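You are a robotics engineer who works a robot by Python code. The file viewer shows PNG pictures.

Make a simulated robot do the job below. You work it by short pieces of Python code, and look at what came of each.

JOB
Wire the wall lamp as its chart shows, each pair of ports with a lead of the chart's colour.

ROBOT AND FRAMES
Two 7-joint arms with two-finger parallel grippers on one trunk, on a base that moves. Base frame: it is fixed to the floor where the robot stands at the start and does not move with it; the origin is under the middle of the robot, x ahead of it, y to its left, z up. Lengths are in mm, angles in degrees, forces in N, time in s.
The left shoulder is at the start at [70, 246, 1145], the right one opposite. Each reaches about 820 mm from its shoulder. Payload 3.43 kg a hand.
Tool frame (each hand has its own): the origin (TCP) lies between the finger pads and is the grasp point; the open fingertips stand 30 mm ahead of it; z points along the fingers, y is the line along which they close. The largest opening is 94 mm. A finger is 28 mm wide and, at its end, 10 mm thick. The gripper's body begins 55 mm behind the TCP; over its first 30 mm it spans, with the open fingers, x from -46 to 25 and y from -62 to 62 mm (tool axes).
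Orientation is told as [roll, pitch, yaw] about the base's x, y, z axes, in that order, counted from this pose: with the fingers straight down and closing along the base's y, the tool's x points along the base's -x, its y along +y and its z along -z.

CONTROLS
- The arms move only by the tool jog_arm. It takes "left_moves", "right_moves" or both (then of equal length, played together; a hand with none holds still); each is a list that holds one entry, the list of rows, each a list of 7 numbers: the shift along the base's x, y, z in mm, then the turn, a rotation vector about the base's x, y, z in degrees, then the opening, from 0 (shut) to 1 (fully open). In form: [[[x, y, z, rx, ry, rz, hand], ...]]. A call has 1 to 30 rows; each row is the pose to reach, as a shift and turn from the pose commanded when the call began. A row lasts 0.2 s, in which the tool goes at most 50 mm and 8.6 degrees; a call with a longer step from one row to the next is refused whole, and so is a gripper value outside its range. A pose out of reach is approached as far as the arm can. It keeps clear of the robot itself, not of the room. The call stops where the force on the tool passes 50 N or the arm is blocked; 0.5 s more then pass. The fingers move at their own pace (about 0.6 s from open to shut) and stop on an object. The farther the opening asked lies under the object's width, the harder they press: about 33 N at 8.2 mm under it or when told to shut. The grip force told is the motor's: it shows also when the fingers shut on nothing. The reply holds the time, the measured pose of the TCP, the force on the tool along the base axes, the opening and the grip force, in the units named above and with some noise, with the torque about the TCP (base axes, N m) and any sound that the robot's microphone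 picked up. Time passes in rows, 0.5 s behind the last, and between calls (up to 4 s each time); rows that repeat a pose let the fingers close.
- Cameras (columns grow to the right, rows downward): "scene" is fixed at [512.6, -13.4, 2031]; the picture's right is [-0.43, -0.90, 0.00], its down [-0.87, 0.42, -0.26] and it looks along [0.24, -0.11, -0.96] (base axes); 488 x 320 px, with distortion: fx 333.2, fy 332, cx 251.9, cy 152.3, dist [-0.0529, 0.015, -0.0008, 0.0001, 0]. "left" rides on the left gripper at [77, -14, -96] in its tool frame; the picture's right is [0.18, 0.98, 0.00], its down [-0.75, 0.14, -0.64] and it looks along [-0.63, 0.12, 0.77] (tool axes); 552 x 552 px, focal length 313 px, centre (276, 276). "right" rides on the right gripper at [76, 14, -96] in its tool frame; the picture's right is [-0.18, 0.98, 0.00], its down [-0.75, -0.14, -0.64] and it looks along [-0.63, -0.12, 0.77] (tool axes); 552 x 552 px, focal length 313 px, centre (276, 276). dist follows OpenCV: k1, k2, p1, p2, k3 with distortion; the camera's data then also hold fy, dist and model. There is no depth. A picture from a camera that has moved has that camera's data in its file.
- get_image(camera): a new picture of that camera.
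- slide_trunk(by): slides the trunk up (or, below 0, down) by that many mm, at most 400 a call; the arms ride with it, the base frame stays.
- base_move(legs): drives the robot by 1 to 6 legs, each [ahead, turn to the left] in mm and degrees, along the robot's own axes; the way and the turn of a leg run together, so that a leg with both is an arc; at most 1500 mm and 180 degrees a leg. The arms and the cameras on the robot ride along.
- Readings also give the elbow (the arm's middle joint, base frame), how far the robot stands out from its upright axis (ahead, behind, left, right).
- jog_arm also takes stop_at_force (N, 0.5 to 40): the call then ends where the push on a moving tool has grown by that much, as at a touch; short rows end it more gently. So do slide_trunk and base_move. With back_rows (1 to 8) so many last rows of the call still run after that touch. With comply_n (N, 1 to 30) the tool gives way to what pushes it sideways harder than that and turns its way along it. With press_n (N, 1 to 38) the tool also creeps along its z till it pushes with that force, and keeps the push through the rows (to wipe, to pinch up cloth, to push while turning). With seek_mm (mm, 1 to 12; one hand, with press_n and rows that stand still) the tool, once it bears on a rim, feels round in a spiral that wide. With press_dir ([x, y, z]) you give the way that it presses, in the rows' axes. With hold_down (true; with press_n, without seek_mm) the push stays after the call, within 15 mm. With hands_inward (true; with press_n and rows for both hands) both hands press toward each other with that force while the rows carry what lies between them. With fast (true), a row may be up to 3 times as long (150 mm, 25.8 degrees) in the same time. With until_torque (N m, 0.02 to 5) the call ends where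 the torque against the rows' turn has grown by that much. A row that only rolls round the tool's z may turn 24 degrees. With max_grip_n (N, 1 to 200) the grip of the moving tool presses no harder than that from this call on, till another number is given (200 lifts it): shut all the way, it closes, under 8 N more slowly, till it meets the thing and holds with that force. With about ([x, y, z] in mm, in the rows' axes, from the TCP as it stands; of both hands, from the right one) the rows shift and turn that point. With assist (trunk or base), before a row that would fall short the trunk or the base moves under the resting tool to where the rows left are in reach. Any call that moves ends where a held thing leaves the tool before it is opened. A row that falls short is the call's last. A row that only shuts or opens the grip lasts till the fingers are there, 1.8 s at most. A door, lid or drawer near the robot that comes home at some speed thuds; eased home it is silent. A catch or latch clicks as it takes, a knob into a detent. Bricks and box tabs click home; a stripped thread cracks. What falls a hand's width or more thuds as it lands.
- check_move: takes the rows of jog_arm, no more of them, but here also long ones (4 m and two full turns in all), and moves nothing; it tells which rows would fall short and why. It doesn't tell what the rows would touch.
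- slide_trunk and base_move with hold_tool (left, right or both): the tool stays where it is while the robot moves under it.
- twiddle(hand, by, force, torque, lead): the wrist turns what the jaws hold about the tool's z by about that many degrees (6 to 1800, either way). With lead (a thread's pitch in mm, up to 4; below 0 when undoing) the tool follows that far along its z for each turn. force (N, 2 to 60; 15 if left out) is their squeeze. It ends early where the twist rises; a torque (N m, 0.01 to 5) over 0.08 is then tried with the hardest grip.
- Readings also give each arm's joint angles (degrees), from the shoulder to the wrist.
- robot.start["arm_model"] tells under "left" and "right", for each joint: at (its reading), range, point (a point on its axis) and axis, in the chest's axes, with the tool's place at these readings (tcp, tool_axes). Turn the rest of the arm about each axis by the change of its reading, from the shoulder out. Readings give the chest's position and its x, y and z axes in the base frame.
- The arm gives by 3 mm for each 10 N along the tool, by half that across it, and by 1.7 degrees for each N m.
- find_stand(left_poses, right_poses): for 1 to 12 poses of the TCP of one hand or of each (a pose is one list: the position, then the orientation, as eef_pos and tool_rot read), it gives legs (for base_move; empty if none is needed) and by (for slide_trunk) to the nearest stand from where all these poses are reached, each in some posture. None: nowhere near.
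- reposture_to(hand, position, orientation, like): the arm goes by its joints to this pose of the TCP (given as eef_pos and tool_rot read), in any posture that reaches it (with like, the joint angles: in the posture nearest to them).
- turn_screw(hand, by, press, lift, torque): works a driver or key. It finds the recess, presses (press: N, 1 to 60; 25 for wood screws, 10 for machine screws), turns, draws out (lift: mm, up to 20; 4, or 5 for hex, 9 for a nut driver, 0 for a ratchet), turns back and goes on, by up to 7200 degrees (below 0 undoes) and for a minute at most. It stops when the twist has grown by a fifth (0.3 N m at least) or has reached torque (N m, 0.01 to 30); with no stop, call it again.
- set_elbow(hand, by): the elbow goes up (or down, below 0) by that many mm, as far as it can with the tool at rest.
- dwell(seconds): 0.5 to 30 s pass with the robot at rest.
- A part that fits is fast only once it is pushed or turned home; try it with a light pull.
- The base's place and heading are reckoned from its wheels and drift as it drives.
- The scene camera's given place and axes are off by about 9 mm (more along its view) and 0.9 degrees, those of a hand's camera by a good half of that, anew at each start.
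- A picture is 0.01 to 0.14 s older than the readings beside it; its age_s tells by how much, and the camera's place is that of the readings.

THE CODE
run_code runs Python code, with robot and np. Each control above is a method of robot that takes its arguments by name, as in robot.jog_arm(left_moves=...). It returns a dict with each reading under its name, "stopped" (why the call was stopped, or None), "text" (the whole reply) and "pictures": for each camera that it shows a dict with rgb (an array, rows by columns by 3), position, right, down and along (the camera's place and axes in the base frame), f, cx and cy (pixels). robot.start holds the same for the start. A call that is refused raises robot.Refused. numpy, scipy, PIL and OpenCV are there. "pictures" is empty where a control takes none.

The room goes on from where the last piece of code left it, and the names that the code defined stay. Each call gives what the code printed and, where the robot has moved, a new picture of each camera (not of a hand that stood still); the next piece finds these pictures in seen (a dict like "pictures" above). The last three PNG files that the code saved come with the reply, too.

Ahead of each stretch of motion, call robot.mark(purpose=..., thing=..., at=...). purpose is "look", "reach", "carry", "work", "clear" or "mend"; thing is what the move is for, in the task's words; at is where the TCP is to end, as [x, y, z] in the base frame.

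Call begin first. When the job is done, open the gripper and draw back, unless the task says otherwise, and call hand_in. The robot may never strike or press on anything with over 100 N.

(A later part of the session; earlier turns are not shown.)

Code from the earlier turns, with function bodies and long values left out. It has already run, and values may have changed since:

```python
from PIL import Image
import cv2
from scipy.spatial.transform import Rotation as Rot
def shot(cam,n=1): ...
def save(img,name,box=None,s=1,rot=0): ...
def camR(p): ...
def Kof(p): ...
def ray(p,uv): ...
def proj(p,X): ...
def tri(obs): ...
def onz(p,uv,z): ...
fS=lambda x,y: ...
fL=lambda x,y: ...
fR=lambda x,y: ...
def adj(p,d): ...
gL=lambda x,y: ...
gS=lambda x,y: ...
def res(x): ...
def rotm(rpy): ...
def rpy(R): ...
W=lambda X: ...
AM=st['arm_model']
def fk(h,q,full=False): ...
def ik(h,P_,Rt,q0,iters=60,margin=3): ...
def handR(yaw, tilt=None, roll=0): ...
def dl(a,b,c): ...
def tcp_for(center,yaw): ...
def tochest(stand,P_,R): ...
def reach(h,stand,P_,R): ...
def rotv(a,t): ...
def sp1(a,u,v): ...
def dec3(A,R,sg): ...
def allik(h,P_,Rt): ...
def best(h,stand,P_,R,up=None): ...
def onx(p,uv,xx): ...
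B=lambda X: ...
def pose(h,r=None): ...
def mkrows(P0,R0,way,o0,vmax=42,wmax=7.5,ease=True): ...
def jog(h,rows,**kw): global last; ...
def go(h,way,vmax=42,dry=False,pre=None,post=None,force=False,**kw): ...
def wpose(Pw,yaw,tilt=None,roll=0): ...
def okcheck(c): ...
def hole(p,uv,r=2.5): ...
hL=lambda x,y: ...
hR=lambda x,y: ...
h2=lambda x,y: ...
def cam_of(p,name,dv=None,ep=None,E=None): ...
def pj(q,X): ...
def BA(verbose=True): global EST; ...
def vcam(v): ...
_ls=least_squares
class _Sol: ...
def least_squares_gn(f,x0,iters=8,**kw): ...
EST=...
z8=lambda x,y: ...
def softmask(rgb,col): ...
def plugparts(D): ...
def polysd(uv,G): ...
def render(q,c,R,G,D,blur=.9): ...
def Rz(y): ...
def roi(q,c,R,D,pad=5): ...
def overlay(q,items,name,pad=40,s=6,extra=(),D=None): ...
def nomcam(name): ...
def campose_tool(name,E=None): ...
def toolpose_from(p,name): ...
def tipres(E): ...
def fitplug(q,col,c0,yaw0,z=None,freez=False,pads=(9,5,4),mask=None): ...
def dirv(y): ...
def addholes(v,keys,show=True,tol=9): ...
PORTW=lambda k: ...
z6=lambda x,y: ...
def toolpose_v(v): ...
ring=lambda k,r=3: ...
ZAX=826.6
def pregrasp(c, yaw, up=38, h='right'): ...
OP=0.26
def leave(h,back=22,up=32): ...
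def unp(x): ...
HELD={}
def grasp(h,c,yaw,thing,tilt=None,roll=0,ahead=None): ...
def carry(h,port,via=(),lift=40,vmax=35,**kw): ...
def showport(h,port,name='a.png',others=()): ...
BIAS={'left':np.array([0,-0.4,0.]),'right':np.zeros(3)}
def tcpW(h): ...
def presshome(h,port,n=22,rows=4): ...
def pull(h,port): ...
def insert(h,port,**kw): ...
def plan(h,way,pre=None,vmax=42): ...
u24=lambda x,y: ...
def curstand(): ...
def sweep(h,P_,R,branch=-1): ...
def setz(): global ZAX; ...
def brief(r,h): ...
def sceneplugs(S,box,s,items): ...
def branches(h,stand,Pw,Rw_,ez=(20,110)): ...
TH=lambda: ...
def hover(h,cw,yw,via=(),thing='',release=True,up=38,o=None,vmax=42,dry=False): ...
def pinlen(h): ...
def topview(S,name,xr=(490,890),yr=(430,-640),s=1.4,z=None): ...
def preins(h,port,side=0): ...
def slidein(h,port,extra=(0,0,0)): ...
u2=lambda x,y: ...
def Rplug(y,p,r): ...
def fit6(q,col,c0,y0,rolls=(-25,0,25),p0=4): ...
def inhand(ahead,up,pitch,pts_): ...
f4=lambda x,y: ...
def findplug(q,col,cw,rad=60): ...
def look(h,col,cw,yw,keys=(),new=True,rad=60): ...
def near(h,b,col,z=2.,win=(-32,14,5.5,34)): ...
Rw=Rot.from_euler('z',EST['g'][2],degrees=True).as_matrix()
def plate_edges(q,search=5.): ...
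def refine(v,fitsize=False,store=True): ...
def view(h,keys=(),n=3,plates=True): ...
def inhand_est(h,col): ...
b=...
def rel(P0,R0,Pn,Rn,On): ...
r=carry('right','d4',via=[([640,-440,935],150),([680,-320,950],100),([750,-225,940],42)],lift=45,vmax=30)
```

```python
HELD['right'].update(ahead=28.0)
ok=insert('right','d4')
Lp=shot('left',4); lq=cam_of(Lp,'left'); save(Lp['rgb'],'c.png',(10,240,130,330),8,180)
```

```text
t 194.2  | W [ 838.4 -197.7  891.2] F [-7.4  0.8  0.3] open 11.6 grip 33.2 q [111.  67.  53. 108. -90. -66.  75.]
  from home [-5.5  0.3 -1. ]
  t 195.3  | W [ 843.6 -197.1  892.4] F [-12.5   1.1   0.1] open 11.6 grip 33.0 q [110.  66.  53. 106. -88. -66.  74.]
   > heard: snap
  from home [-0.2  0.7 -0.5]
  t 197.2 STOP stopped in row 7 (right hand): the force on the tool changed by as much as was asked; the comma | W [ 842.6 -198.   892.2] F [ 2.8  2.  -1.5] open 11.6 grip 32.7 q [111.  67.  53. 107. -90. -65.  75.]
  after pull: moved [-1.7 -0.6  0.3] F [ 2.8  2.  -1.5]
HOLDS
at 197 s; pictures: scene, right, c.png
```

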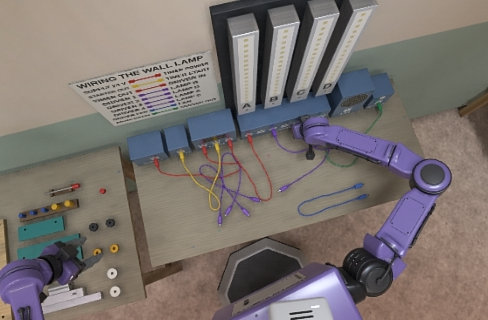

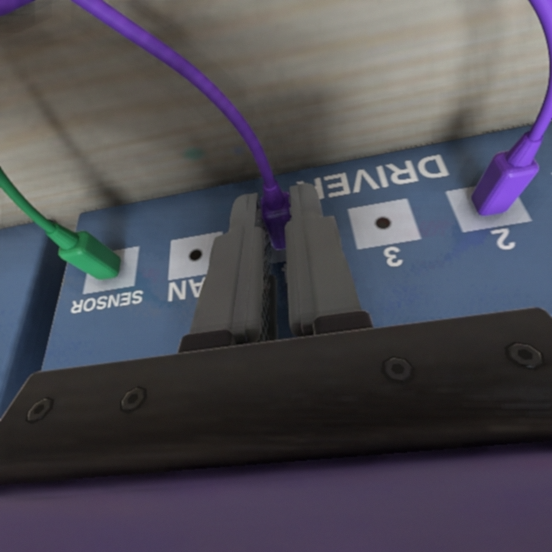

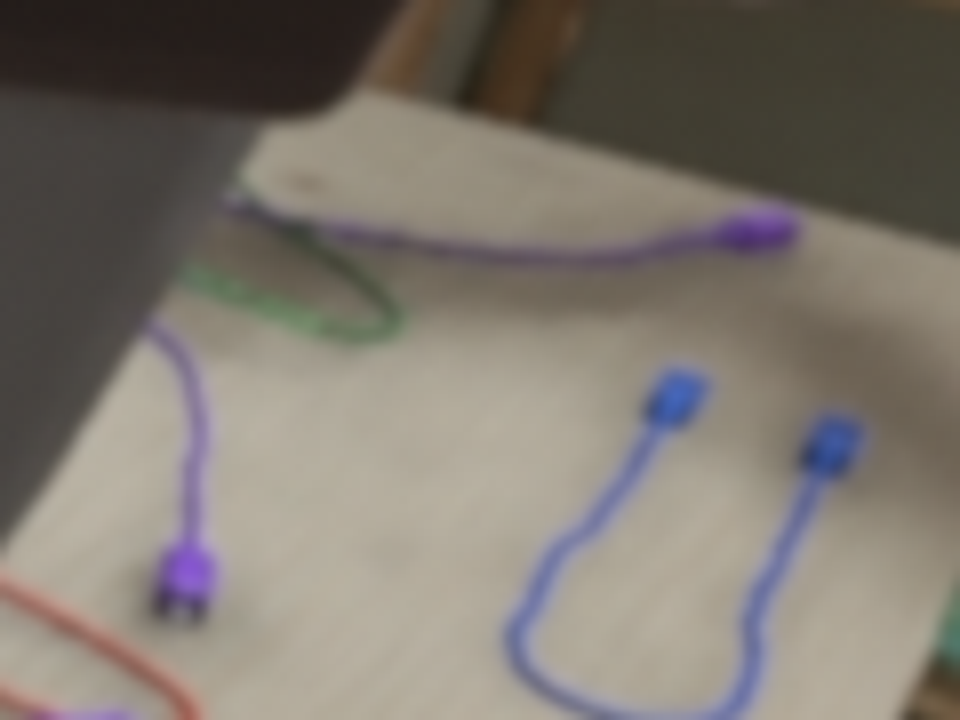

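```python
up=wpose([770,-185,985],-12)
robot.mark(purpose='clear',thing='purple lead in DRIVER 4',at=up[0].tolist())
r=go('right',[leave('right',20,30),(*up,OP)],pre=[0.23])
if r and not r['stopped']:
    c0=np.array([*r['robot x, y, heading'][:2],0]); robot.mark(purpose='reach',thing='blue lead',at=(c0+Rz(-30)@(pose('right')[0]-c0)).tolist())
    last=robot.base_move(legs=[[0,-30]]); brief(last,'right'); brief(last,'left'); print(last['robot x, y, heading'],last['chest position'],last['stands out'])
    topview(shot('scene',6),'a.png')
```

```text
rows 5 check: every row is in reach
  t 199.8  | W [ 771.1 -185.5  984.3] F [1.  0.3 0.9] open 24.8 grip 0.1 q [127.  74.  53. 125. -77. -91. 101.]
  t 201.9  | W [ 589.  -414.6  983.3] F [-1.7  1.5  0.3] open 24.8 grip 0.1 q [127.  74.  53. 125. -77. -91. 101.]
  t 201.9  | W [ 777.8  288.9 1093.5] F [-0.5 -0.3 -0.3] open 56.4 grip 0.1 q [ 158.   93.   44.  108.  -29. -118.   -4.]
[244.0, -0.3, -29.3] [246.5, 1.3, 1143.3] [509.0, 272.0, 597.0, 591.0]
at 202 s; pictures: scene, right, left, a.png
```

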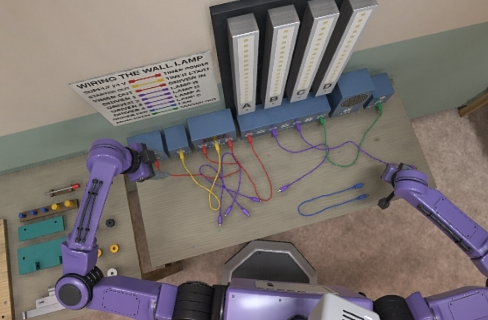

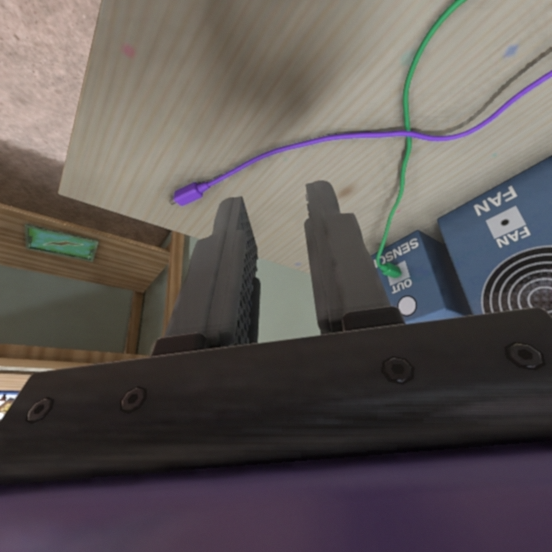

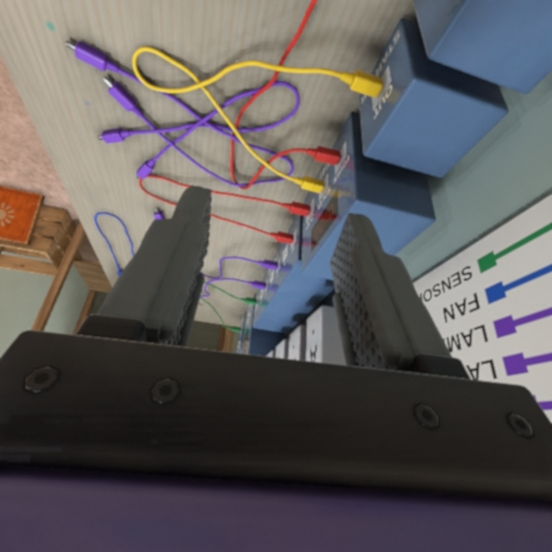

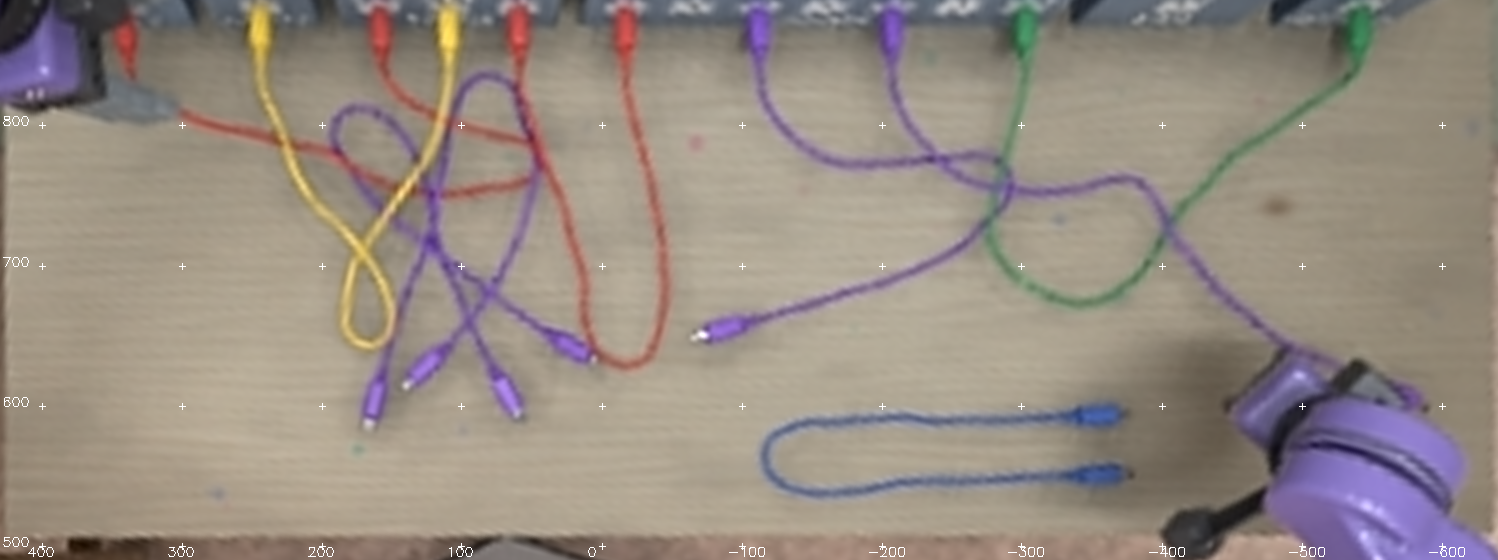

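```python
import inspect
S=shot('scene',6); topview(S,'a.png'); save(S['rgb'],'b.png',(0,0,488,320),3)
```

```text
at 202 s; pictures: a.png, b.png
```

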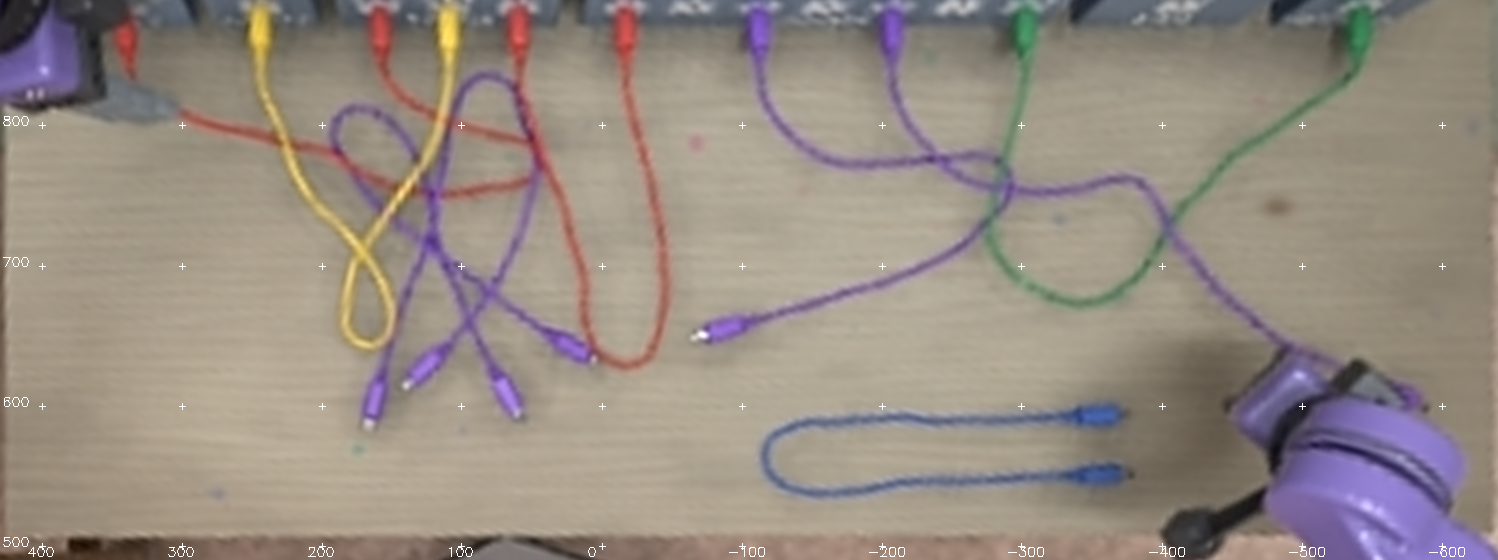

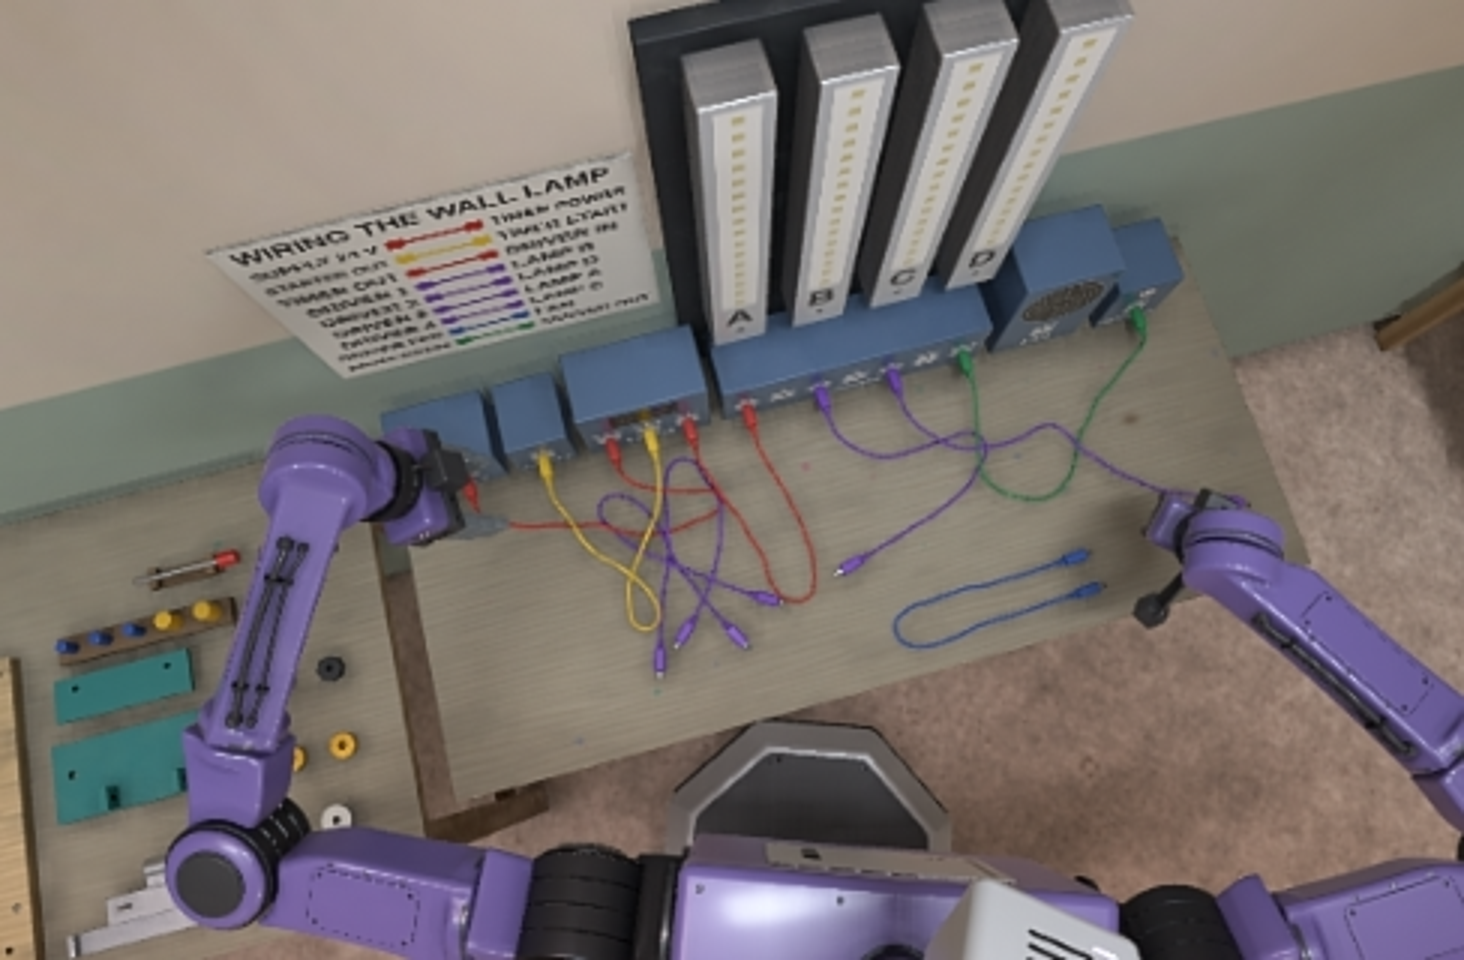

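```python
for h,nm in (('right','a.png'),('left','b.png')):
    p=shot(h,4); q=cam_of(p,h)
    im=np.clip(p['rgb']*1.2,0,255).astype(np.uint8); im=cv2.resize(im,None,fx=2,fy=2,interpolation=cv2.INTER_CUBIC)
    for k,X in EST['X'].items():
        if (X-q['position'])@q['along']>20:
            u=pj(q,X)[0]
            if 0<u[0]<552 and 0<u[1]<552:
                cv2.circle(im,tuple(((u+.5)*2-.5).round().astype(int)),9,(255,255,0),1); print(h,k,u.round(1),round(np.linalg.norm(X-q['position'])))
    Image.fromarray(im).save(nm); print(h,W(toolpose_from(p,h)[0]),W(pose(h)[0]))
print(last['text'])
```

```text
right cFR [ 51.5 191.5] 371
right fan [498.2 224.3] 393
right knot [340.4 192.9] 343
right p4a [219.1 164.2] 293
right sensor [392.1 274.2] 429
right yb [474.9   5.6] 267
right [ 589.8 -413.4  983.1] [ 589.  -414.6  983.3]
left A [310.4 332.7] 454
left B [290.7 347.3] 536
left C [276.1 358.1] 620
left D [264.8 366.5] 705
left ba [137.7 277.1] 824
left bb [119.1 274. ] 835
left cFR [119.9 308.5] 1104
left d1 [282.5 254.8] 542
left d2 [275.4 266.8] 581
left d3 [269.1 277.4] 620
left d4 [263.7 286.6] 660
left dfan [258.8 294.8] 701
left din [290.8 240.9] 505
left dsense [254.4 302.1] 743
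left fan [245.9 316.4] 842
left g2 [329.7  27.2] 351
left knot [198.3 304.2] 932
left p1a [50.2 28.1] 424
left p1b [61.7 63.7] 441
left p2a [100.  150.6] 503
left p2b [125.4 172.4] 516
left p3a [149.3 209.2] 568
left p3b [134.1 216.7] 600
left p4a [153.4 302.7] 969
left pink [237.8 225.9] 562
left pink2 [214.  244.3] 625
left r1a [264.  170.6] 448
left r1b [242.3 175. ] 459
left r2a [249.2 245.2] 597
left r2b [231.  237.6] 584
left sensor [238.1 329.5] 959
left sp3 [253.6 199.4] 503
left starter [377.5  95.2] 340
left tout [307.4 213.2] 448
left tpower [337.7 162.2] 383
left tstart [320.9 190.3] 414
left ya [189.6 277.4] 762
left yb [176.1 279.9] 789
left [ 778.7  289.6 1091.9] [ 777.8  288.9 1093.5]
clock: 201.9
left_eef_pos: [817.4, 142.6, 1093.5]
left_tool_rot: [-0.1, -23.3, -94.5]
left_contact_force: [-0.5, -0.2, -0.3]
left_ft_torque: [-0.03, 0.0, -0.03]
left_opening: 56.4
left_finger_force: 0.1
left_joint angles: [157.8, 93.3, 44.5, 108.2, -29.0, -117.8, -3.9]
left_elbow: [589.0, 420.5, 1140.3]
right_eef_pos: [503.8, -514.8, 983.3]
right_tool_rot: [-0.3, -22.7, -51.9]
right_contact_force: [-1.4, 1.8, 0.3]
right_ft_torque: [-0.01, -0.04, 0.0]
right_opening: 24.8
right_finger_force: 0.1
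right_joint angles: [127.4, 73.5, 52.7, 124.7, -77.2, -91.3, 100.8]
right_elbow: [134.1, -530.2, 1192.8]
trunk travel left (down, up): [-724.0, 116.0]
robot x, y, heading: [244.0, -0.3, -29.3]
stands out: [509.0, 272.0, 597.0, 591.0]
chest position: [246.5, 1.3, 1143.3]
chest axes: [[0.8696, -0.4937, -0.0002], [0.4937, 0.8696, -0.0001], [0.0002, 0.0, 1.0]]
stops so far: 1, the hardest at 90 N
at 202 s; pictures: a.png, b.png
```

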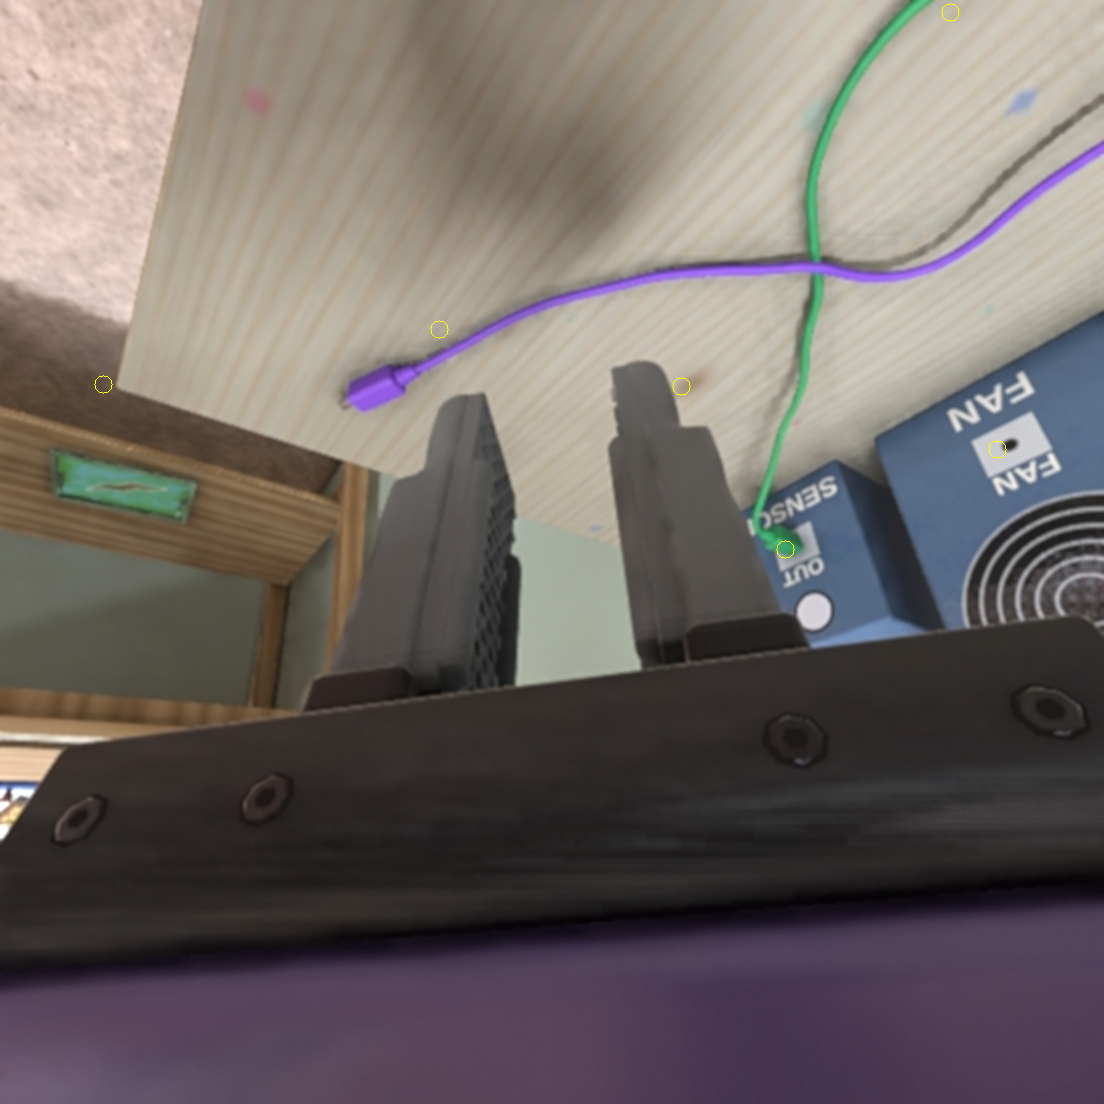

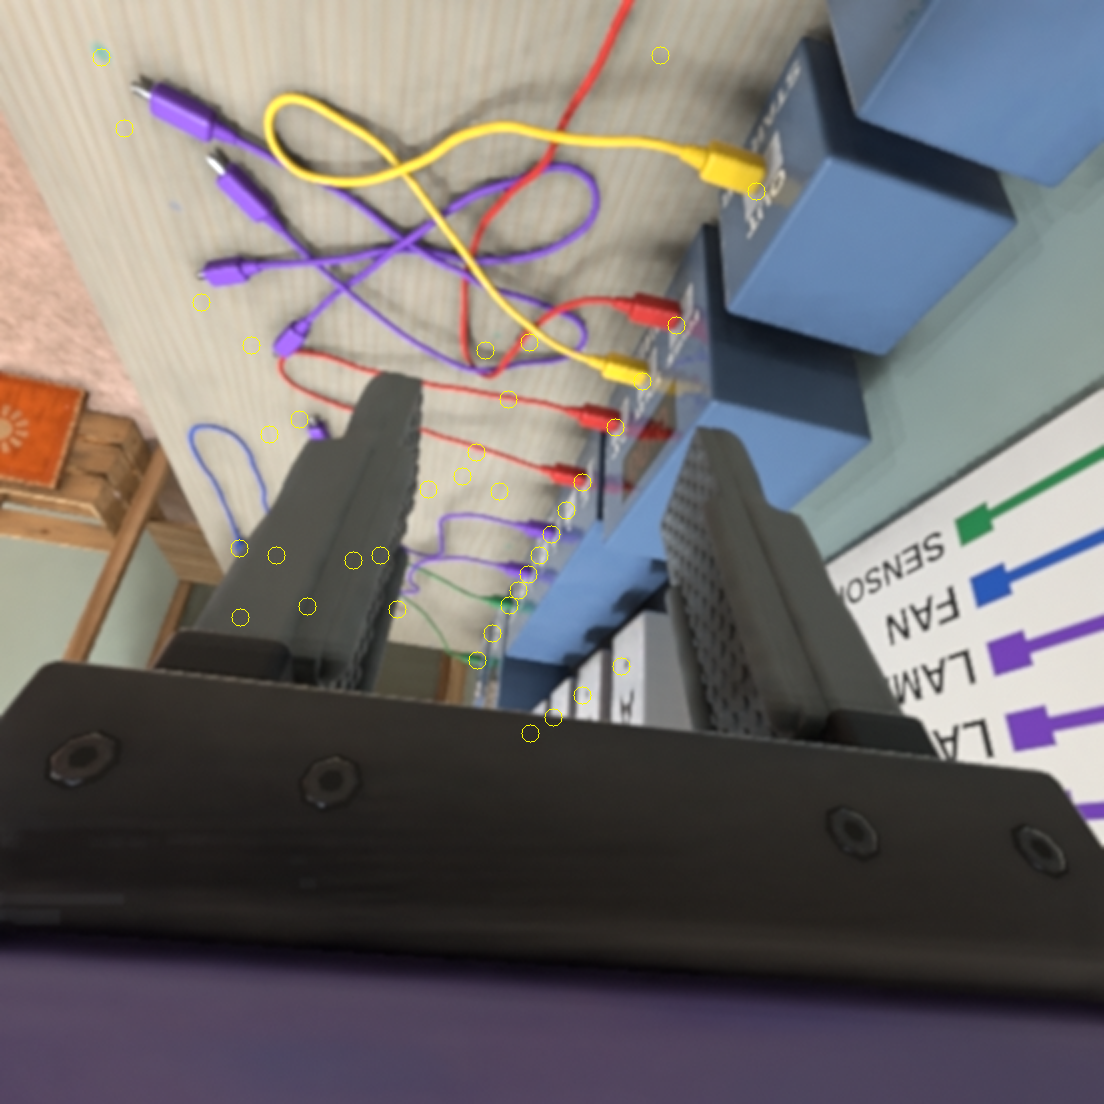

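```python
pr=shot('right',6); pl=shot('left',6); qr=cam_of(pr,'right'); ql=cam_of(pl,'left')
print('fan',hole(pr,(505,222),4.5))
for k,col in (('starter','yellow'),('tpower','red'),('tstart','yellow'),('tout','red'),('din','red'),('d2','purple'),('d4','purple')):
    c0=EST['X'][k]+B([-13.5,0,0])
    b=fitplug(ql,col,c0,TH(),c0[2]); print(k,W(np.r_[b[0][:2],c0[2]])-W(c0),round(b[1]-TH(),1),round(b[2],3))
save(pr['rgb'],'a.png',(30,160,90,220),12); save(pr['rgb'],'b.png',(310,160,370,220),12)
print(EST['g'],EST['ep'],W(EST['X']['cFR']),W(EST['X']['knot']))
```

```text
fan [504.5 222. ]
starter [-1.8  5.7  0. ] 0.4 0.1
tpower [-1.8  4.5  0. ] 3.5 0.088
tstart [-1.   5.5  0. ] -1.5 0.119
tout [-0.1  4.4  0. ] -0.0 0.096
din [0.  4.8 0. ] -2.6 0.108
d2 [1.8 3.3 0. ] -2.0 0.125
d4 [2.4 4.  0. ] -5.9 0.126
[ 820.5  865.4  -10.5  871.7 1010.4  909.7] [ 1.   0.4 -0.1] [ 508.6 -636.6  820.5] [ 743.3 -484.5  820.5]
at 202 s; pictures: a.png, b.png
```

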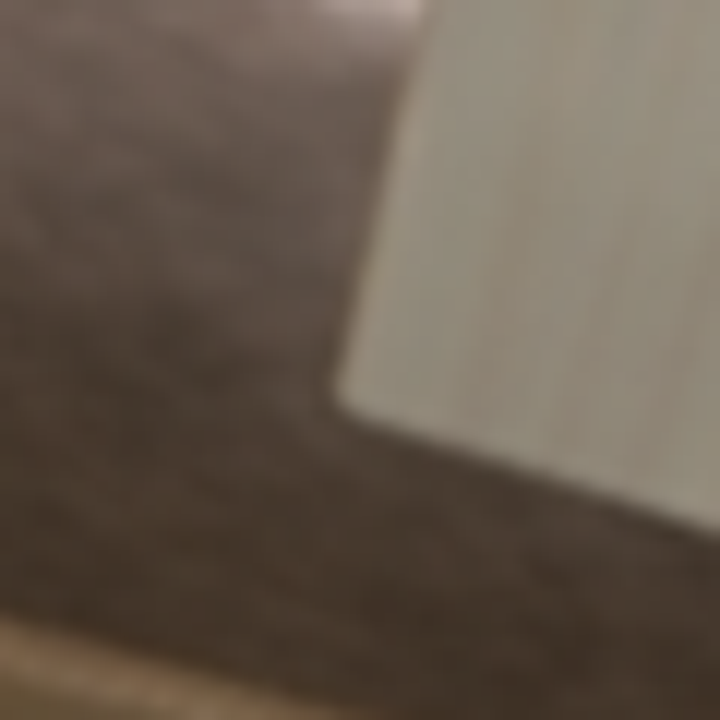

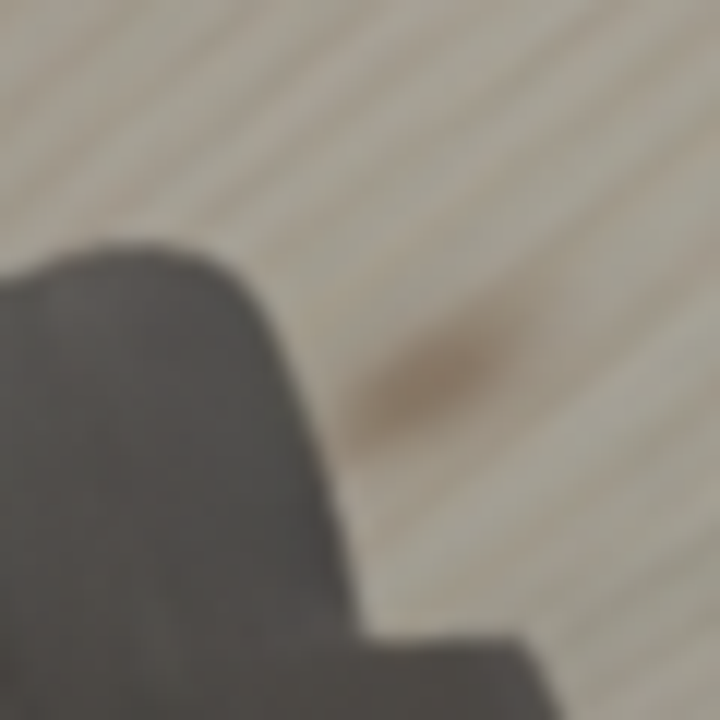

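```python
obsR=[('fan',(504.5,222.),.5),('cFR',(57.25,193.25),.8),('knot',(344.9,191.6),1.)]
obsL={'starter':(-1.8,5.7),'tpower':(-1.8,4.5),'tstart':(-1,5.5),'tout':(-.1,4.4),'din':(0,4.8),'d2':(1.8,3.3),'d4':(2.4,4.)}
C0=np.array([244,0,0.])
def T(x,X): return C0+Rz(x[2])@(X-C0)+[x[0],x[1],0]
def f(x):
    q=cam_of(pr,'right',x[3:9]); r=[(pj(q,T(x,EST['X'][k]))[0]-u)/s for k,u,s in obsR]
    for k,d in obsL.items():
        c0=EST['X'][k]+B([-13.5,0,0]); r.append((W(T(x,c0)-c0)[:2]-d-x[9:11])/[.8,1.5])
    r+=[x[3:9]/[1,1,1,.15,.15,.15],x[9:11]/1.3,x[:2]/3]
    return np.concatenate(r)
s=_ls(f,np.zeros(11)); print(s.x.round(2),s.fun.round(1))
for k in ('d1','d3','dfan','fan','A','D'): print(k,W(T(s.x,EST['X'][k])-EST['X'][k]))
xT=s.x.copy()
```

```text
[-1.1 -0.8  0.5  0.6 -0.1 -0.1  0.  -0.1 -0.  -0.8  0.2] [-0.1  0.2  0.3 -0.5  0.3  0.3 -0.3 -0.7  0.7  0.1  0.2 -0.6 -0.3  0.2  0.4 -0.1 -0.7  0.9 -0.4  0.4  0.6 -0.1 -0.1  0.2 -0.7 -0.2 -0.6  0.2 -0.4 -0.3]
d1 [-0.  5. -0.]
d3 [ 0.8  5.  -0. ]
dfan [ 1.7  5.  -0. ]
fan [ 3.2  5.  -0. ]
A [-0.4  5.4 -0. ]
D [ 2.1  5.4 -0. ]
at 202 s; pictures: none, as the robot has not moved
```

```python
import copy
EST0=copy.deepcopy(EST); Rw0=Rw.copy()
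for k in EST['X']: EST['X'][k]=T(xT,EST['X'][k])
EST['g'][2]+=xT[2]; Rw=Rz(EST['g'][2]); t0=T(xT,np.zeros(3)); offW=W(t0); EST['g'][3]+=offW[0]; EST['g'][5]+=offW[0]
e=EST['ep'].copy(); EST['ep']=np.r_[T(xT,np.array([e[0],e[1],0]))[:2],e[2]+xT[2]]
print(offW,EST['g'],EST['ep'],{k:PORTW(k).round(1).tolist() for k in ('d1','d3','dfan','fan','A','B','C','D')})
last=robot.get_image(camera='right') if 'right_eef_pos' in robot.get_image(camera='right') else last
print(last.get('right_eef_pos'),last.get('left_eef_pos'))
S=shot('scene',8); sc=cam_of(S,'scene',None,EST['ep']); topview(S,'a.png',xr=(490,890),yr=(-20,-640),s=2.2)
```

```text
[-0.6 -3.2  0. ] [ 820.5  865.4   -9.9  871.1 1010.4  909.1] [-0.1 -2.7  0.5] {'d1': [871.0, -62.4, 865.4], 'd3': [871.1, -154.3, 865.4], 'dfan': [871.1, -246.2, 865.4], 'fan': [871.1, -399.2, 865.4], 'A': [909.1, -19.3, 1010.4], 'B': [909.1, -109.2, 1010.4], 'C': [909.1, -199.1, 1010.3], 'D': [909.1, -289.0, 1010.4]}
[503.8, -514.8, 983.3] [817.4, 142.6, 1093.5]
at 202 s; pictures: a.png
```

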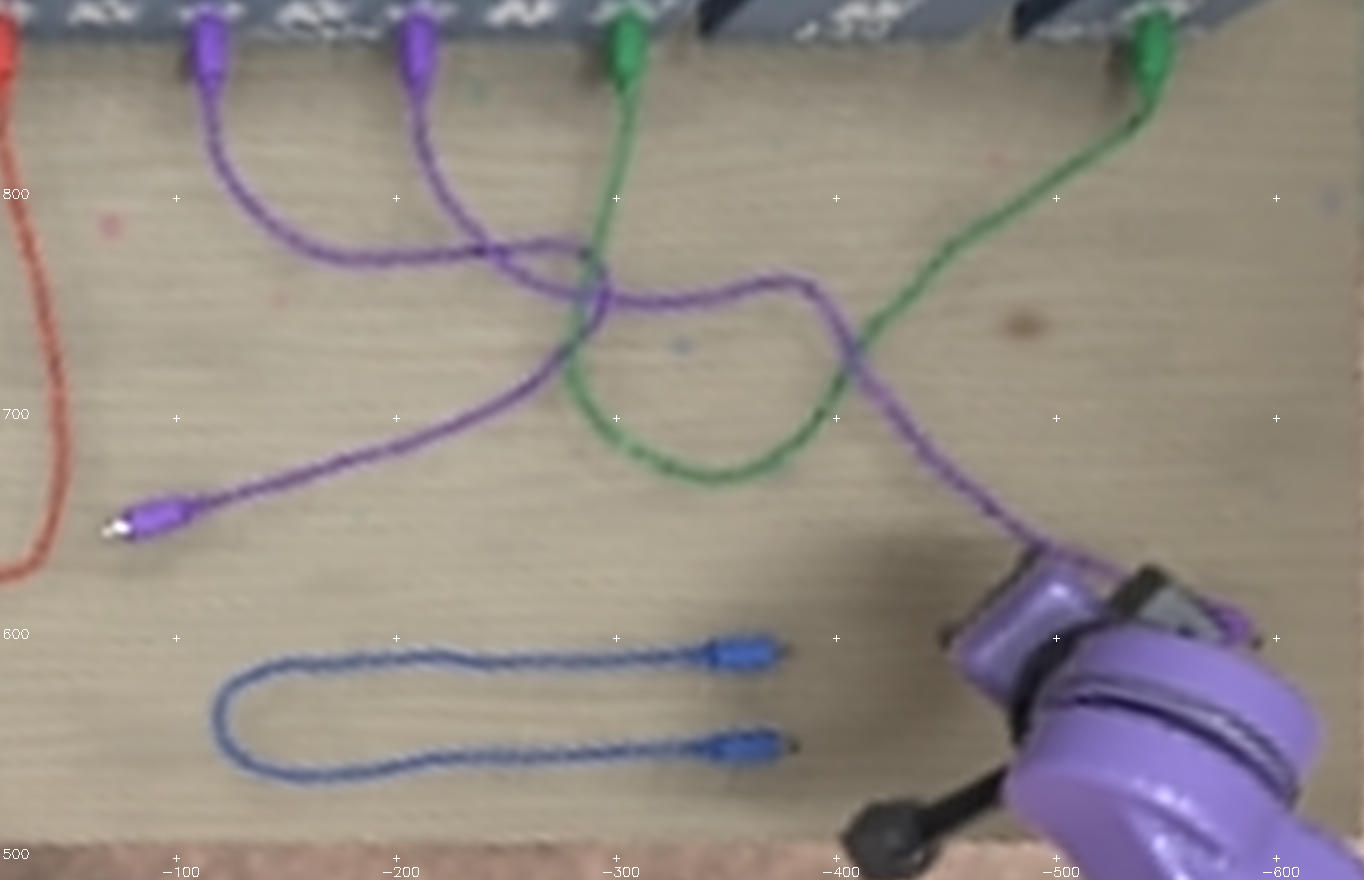

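```python
cw=np.array([593,-358,ZAX]); 
for yw in (-88,-82):
    print(yw); hover('right',cw,yw,thing='blue lead',release=False,dry=True)
    Pp,Rp=pregrasp(B(cw),yw+TH(),0,'right'); sweep('right',Pp,Rp)
print(AM['right']['range'])
print('dfan'); HELD['right']=dict(up=27,ahead=28.8,thing='blue lead'); sweep('right',*preins('right','dfan'))
print('fan'); sweep('right',*preins('right','fan'))
```

```text
-88
  rows 8 check: every row is in reach
    [138. -20.   1. 116. -23. -23. 117.] m 3 elbow [ 275. -147.  181.]
    [137. -13.   5. 116. -40. -27. 131.] m 10 elbow [ 283. -180.  187.]
    [136.  -6.   8. 116. -51. -33. 142.] m 17 elbow [ 290. -214.  188.]
    [135.   1.  12. 116. -58. -40. 149.] m 23 elbow [ 295. -247.  184.]
    [133.   8.  16. 116. -64. -47. 154.] m 18 elbow [ 299. -281.  177.]
    [131.  15.  20. 116. -68. -54. 158.] m 14 elbow [ 301. -313.  164.]
    [128.  22.  24. 116. -71. -62. 161.] m 11 elbow [ 301. -343.  148.]
    [125.  28.  29. 116. -73. -69. 163.] m 9 elbow [ 300. -370.  128.]
    [120.  34.  35. 116. -75. -77. 165.] m 7 elbow [ 297. -395.  105.]
    [115.  40.  42. 116. -77. -85. 167.] m 5 elbow [ 292. -417.   78.]
    [108.  45.  50. 116. -78. -93. 169.] m 3 elbow [ 286. -434.   49.]
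    [  99.   49.   60.  116.  -80. -101.  170.] m 2 elbow [ 279. -448.   19.]
    [  89.   52.   72.  116.  -81. -109.  171.] m 1 elbow [ 271. -456.  -13.]
    [ -60.  146. -145.  116.  -75.  -77.  165.] m 1 elbow [ 297. -395.  105.]
    [ -65.  140. -138.  116.  -77.  -85.  167.] m 1 elbow [ 292. -417.   78.]
-82
  rows 7 check: every row is in reach
    [138. -22.   0. 118. -19. -17. 106.] m 1 elbow [ 270. -135.  180.]
    [138. -15.   4. 118. -40. -22. 125.] m 8 elbow [ 278. -168.  188.]
    [137.  -8.   7. 118. -54. -28. 137.] m 15 elbow [ 285. -202.  191.]
    [136.  -1.  10. 118. -62. -35. 145.] m 22 elbow [ 291. -236.  189.]
    [135.   6.  14. 118. -67. -42. 150.] m 22 elbow [ 295. -270.  183.]
    [133.  13.  17. 118. -71. -49. 154.] m 18 elbow [ 297. -303.  173.]
    [130.  20.  22. 118. -74. -57. 156.] m 16 elbow [ 298. -335.  158.]
    [127.  27.  26. 118. -77. -64. 159.] m 13 elbow [ 297. -364.  139.]
    [123.  33.  32. 118. -78. -72. 160.] m 12 elbow [ 294. -390.  117.]
    [118.  39.  38. 118. -80. -80. 162.] m 10 elbow [ 290. -413.   91.]
    [112.  44.  46. 118. -81. -88. 163.] m 9 elbow [ 284. -433.   63.]
    [103.  49.  55. 118. -82. -96. 164.] m 8 elbow [ 277. -448.   32.]
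    [  94.   52.   66.  118.  -83. -103.  165.] m 7 elbow [ 269. -459.    1.]
    [  82.   54.   79.  118.  -84. -111.  166.] m 6 elbow [ 259. -465.  -32.]
    [  69.   55.   93.  118.  -85. -119.  166.] m 6 elbow [ 249. -466.  -65.]
    [  57.   54.  106.  118.  -86. -127.  167.] m 5 elbow [ 237. -463.  -98.]
    [  46.   51.  118.  118.  -87. -135.  168.] m 4 elbow [ 226. -455. -130.]
    [  37.   47.  129.  118.  -87. -143.  168.] m 4 elbow [ 214. -442. -160.]
    [  30.   42.  137.  118.  -88. -151.  169.] m 3 elbow [ 201. -425. -188.]
    [  24.   37.  145.  118.  -89. -158.  169.] m 2 elbow [ 190. -405. -213.]
    [ -62.  141. -142.  118.  -80.  -80.  162.] m 4 elbow [ 290. -413.   91.]
[[-66.0, 170.0], [-23.0, 147.0], [-147.0, 147.0], [2.0, 144.0], [-164.0, 164.0], [-164.0, 164.0], [-172.0, 172.0]]
dfan
    [125. -23.  -2.  77.  41. -30. -19.] m 0 elbow [ 306. -135.  129.]
    [125. -17.   4.  77.  25. -28.  -9.] m 6 elbow [ 313. -158.  133.]
    [124. -12.  10.  77.   8. -27.   2.] m 11 elbow [ 320. -180.  134.]
    [123.  -7.  15.  77.  -9. -28.  13.] m 16 elbow [ 326. -203.  132.]
    [121.  -2.  21.  77. -24. -30.  24.] m 21 elbow [ 331. -226.  127.]
    [119.   3.  27.  77. -37. -33.  33.] m 26 elbow [ 336. -247.  118.]
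    [116.   8.  33.  77. -47. -37.  40.] m 31 elbow [ 340. -268.  107.]
    [113.  12.  40.  77. -56. -42.  45.] m 35 elbow [ 343. -287.   92.]
    [109.  16.  47.  77. -63. -47.  49.] m 39 elbow [ 345. -303.   76.]
    [105.  19.  54.  77. -69. -53.  52.] m 42 elbow [ 346. -318.   57.]
    [100.  22.  62.  77. -74. -58.  54.] m 45 elbow [ 346. -329.   36.]
    [ 95.  24.  70.  77. -78. -64.  55.] m 47 elbow [ 346. -338.   14.]
    [ 89.  25.  78.  77. -83. -69.  56.] m 48 elbow [ 344. -344.   -9.]
    [ 84.  26.  87.  77. -87. -75.  57.] m 49 elbow [ 341. -347.  -32.]
    [ 78.  26.  95.  77. -90. -80.  57.] m 49 elbow [ 337. -347.  -55.]
    [ 72.  25. 104.  77. -94. -86.  57.] m 43 elbow [ 333. -343.  -78.]
    [ 66.  24. 112.  77. -98. -91.  56.] m 35 elbow [ 328. -337. -101.]
    [  61.   21.  120.   77. -102.  -96.   55.] m 27 elbow [ 322. -327. -121.]
    [  57.   18.  128.   77. -106. -100.   54.] m 19 elbow [ 315. -314. -141.]
    [  52.   15.  135.   77. -110. -104.   52.] m 12 elbow [ 309. -299. -158.]
    [  49.   11.  142.   77. -115. -108.   50.] m 5 elbow [ 302. -282. -172.]
fan
    [113. -17. -27.  66.  72. -47. -40.] m 6 elbow [ 338. -174.   86.]
    [115. -13. -20.  66.  61. -43. -38.] m 10 elbow [ 339. -192.   96.]
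    [116.  -8. -13.  66.  49. -40. -34.] m 15 elbow [ 340. -210.  102.]
    [117.  -4.  -6.  66.  37. -37. -28.] m 19 elbow [ 340. -230.  106.]
    [117.   1.   0.  66.  23. -36. -22.] m 24 elbow [ 340. -250.  107.]
    [117.   5.   7.  66.   9. -35. -14.] m 28 elbow [ 340. -270.  106.]
    [116.  10.  13.  66.  -4. -36.  -6.] m 33 elbow [ 339. -289.  101.]
    [115.  14.  20.  66. -17. -37.   2.] m 37 elbow [ 338. -308.   94.]
    [113.  19.  27.  66. -28. -40.   9.] m 42 elbow [ 337. -326.   85.]
    [110.  23.  35.  66. -38. -43.  15.] m 46 elbow [ 335. -342.   73.]
    [107.  26.  43.  66. -47. -47.  19.] m 49 elbow [ 333. -356.   59.]
    [104.  29.  51.  66. -55. -51.  23.] m 52 elbow [ 331. -368.   44.]
    [ 99.  32.  60.  66. -61. -56.  26.] m 55 elbow [ 328. -378.   26.]
    [ 94.  34.  69.  66. -67. -61.  29.] m 57 elbow [ 326. -385.    8.]
    [ 89.  35.  79.  66. -73. -66.  30.] m 58 elbow [ 323. -390.  -11.]
    [ 83.  36.  88.  66. -78. -70.  32.] m 59 elbow [ 320. -391.  -31.]
    [ 77.  36.  98.  66. -83. -75.  33.] m 49 elbow [ 317. -390.  -51.]
    [ 72.  34. 108.  66. -88. -80.  33.] m 39 elbow [ 315. -387.  -70.]
    [ 67.  33. 117.  66. -92. -85.  33.] m 30 elbow [ 312. -380.  -89.]
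    [ 62.  30. 126.  66. -97. -89.  33.] m 21 elbow [ 310. -371. -107.]
    [  58.   27.  135.   66. -101.  -94.   32.] m 12 elbow [ 308. -360. -123.]
    [  55.   24.  143.   66. -106.  -97.   31.] m 4 elbow [ 306. -347. -137.]
    [109. -23. -38.  66.  87. -54. -42.] m 0 elbow [ 336. -150.   68.]
    [112. -19. -30.  66.  77. -49. -41.] m 4 elbow [ 338. -166.   81.]
at 202 s; pictures: scene
```

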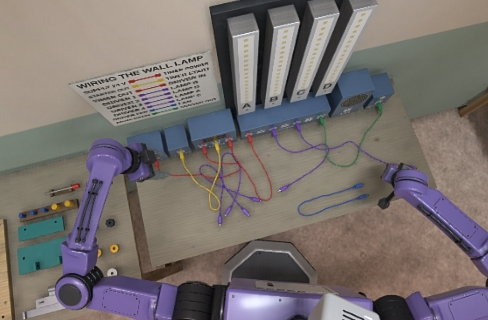

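```python
r=hover('right',cw,-86,thing='blue lead',release=False)
b=look('right','blue',cw,-88)
```

```text
rows 7 check: every row is in reach
  t 203.9  | W [ 590.2 -343.7  892.2] F [ 0.1  0.3 -0.3] open 24.8 grip 0.1 q [117.  44.  47. 118. -73. -92. 165.]
  few plate edges 0
  view v32 TCP W [ 590.6 -343.3  891.6] rpy [  0.3 -22.9 -96.2]
  plug W [ 592.3 -355.6  826.1] yaw -88.1 rms 0.073
at 204 s; pictures: scene, right, a.png, b.png
```

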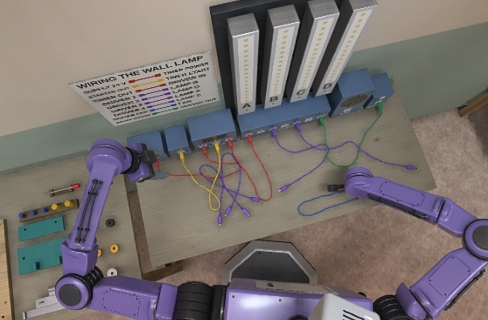

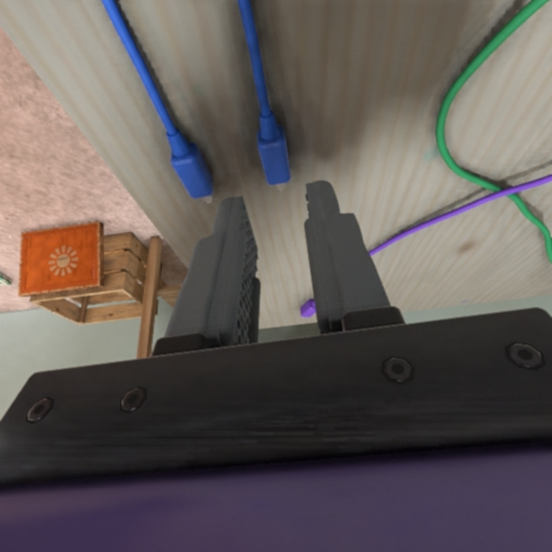

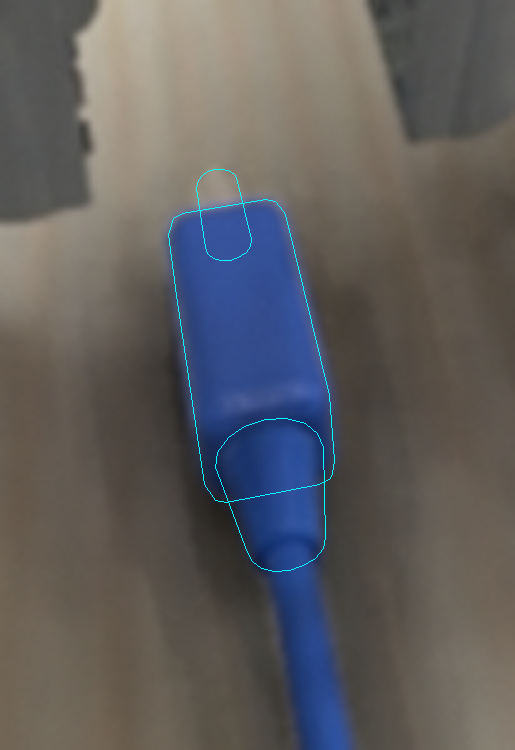

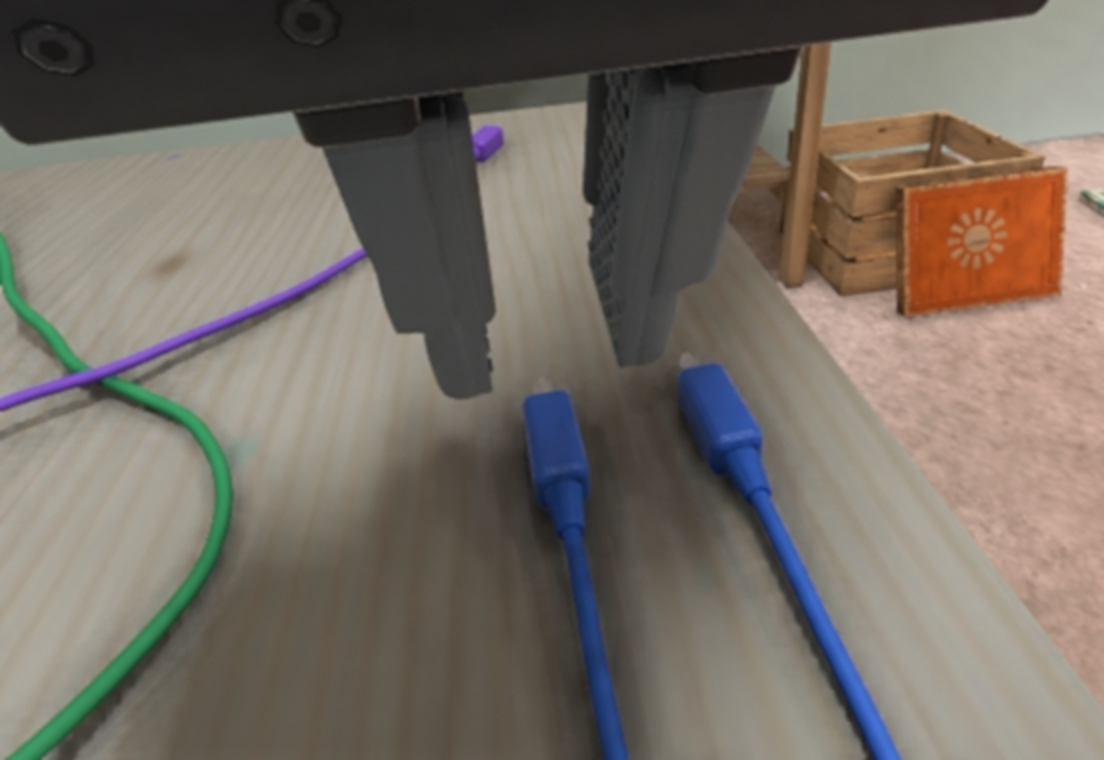

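```python
if grasp('right',b[0],b[1],'blue lead'):
    r=carry('right','dfan',via=[((680,-305,922),-55),((775,-255,920),-10)])
    v=view('right'); showport('right','dfan',others=('dsense','d4')); inhand_est('right','blue')
    topview(shot('scene',4),'b.png')
```

```text
descend [  1.7   2.8 -38.2] [-0.1  0.3 -2. ]
  t 205.8  | W [ 592.6 -340.   853.5] F [-0.1 -0.3  0.6] open 12.0 grip 32.7 q [112.  41.  46. 115. -76. -89. 168.]
  held {'up': np.float64(27.457518514310095), 'ahead': 28.8, 'thing': 'blue lead'} z read 853.8
  rows 15 check: every row is in reach
  t 209.5  | W [ 819.8 -243.7  894.8] F [ 0.7 -0.3  0.2] open 11.9 grip 32.4 q [ 94.  24.  71.  77. -80. -65.  56.]
  plates: 111 edges, rms px 0.3 TCP W [ 818.9 -244.2  894.4] change [-1.  -1.   0.6] 
  view v33 TCP W [ 818.9 -244.2  894.4] rpy [ -0.2 -23.2  -9.8]
  port - plug shoulder (W): [23.3 -1.9 -1.6]
  front edge row 248.9 model 248.8
at 209 s; pictures: scene, right, a.png, b.png
```

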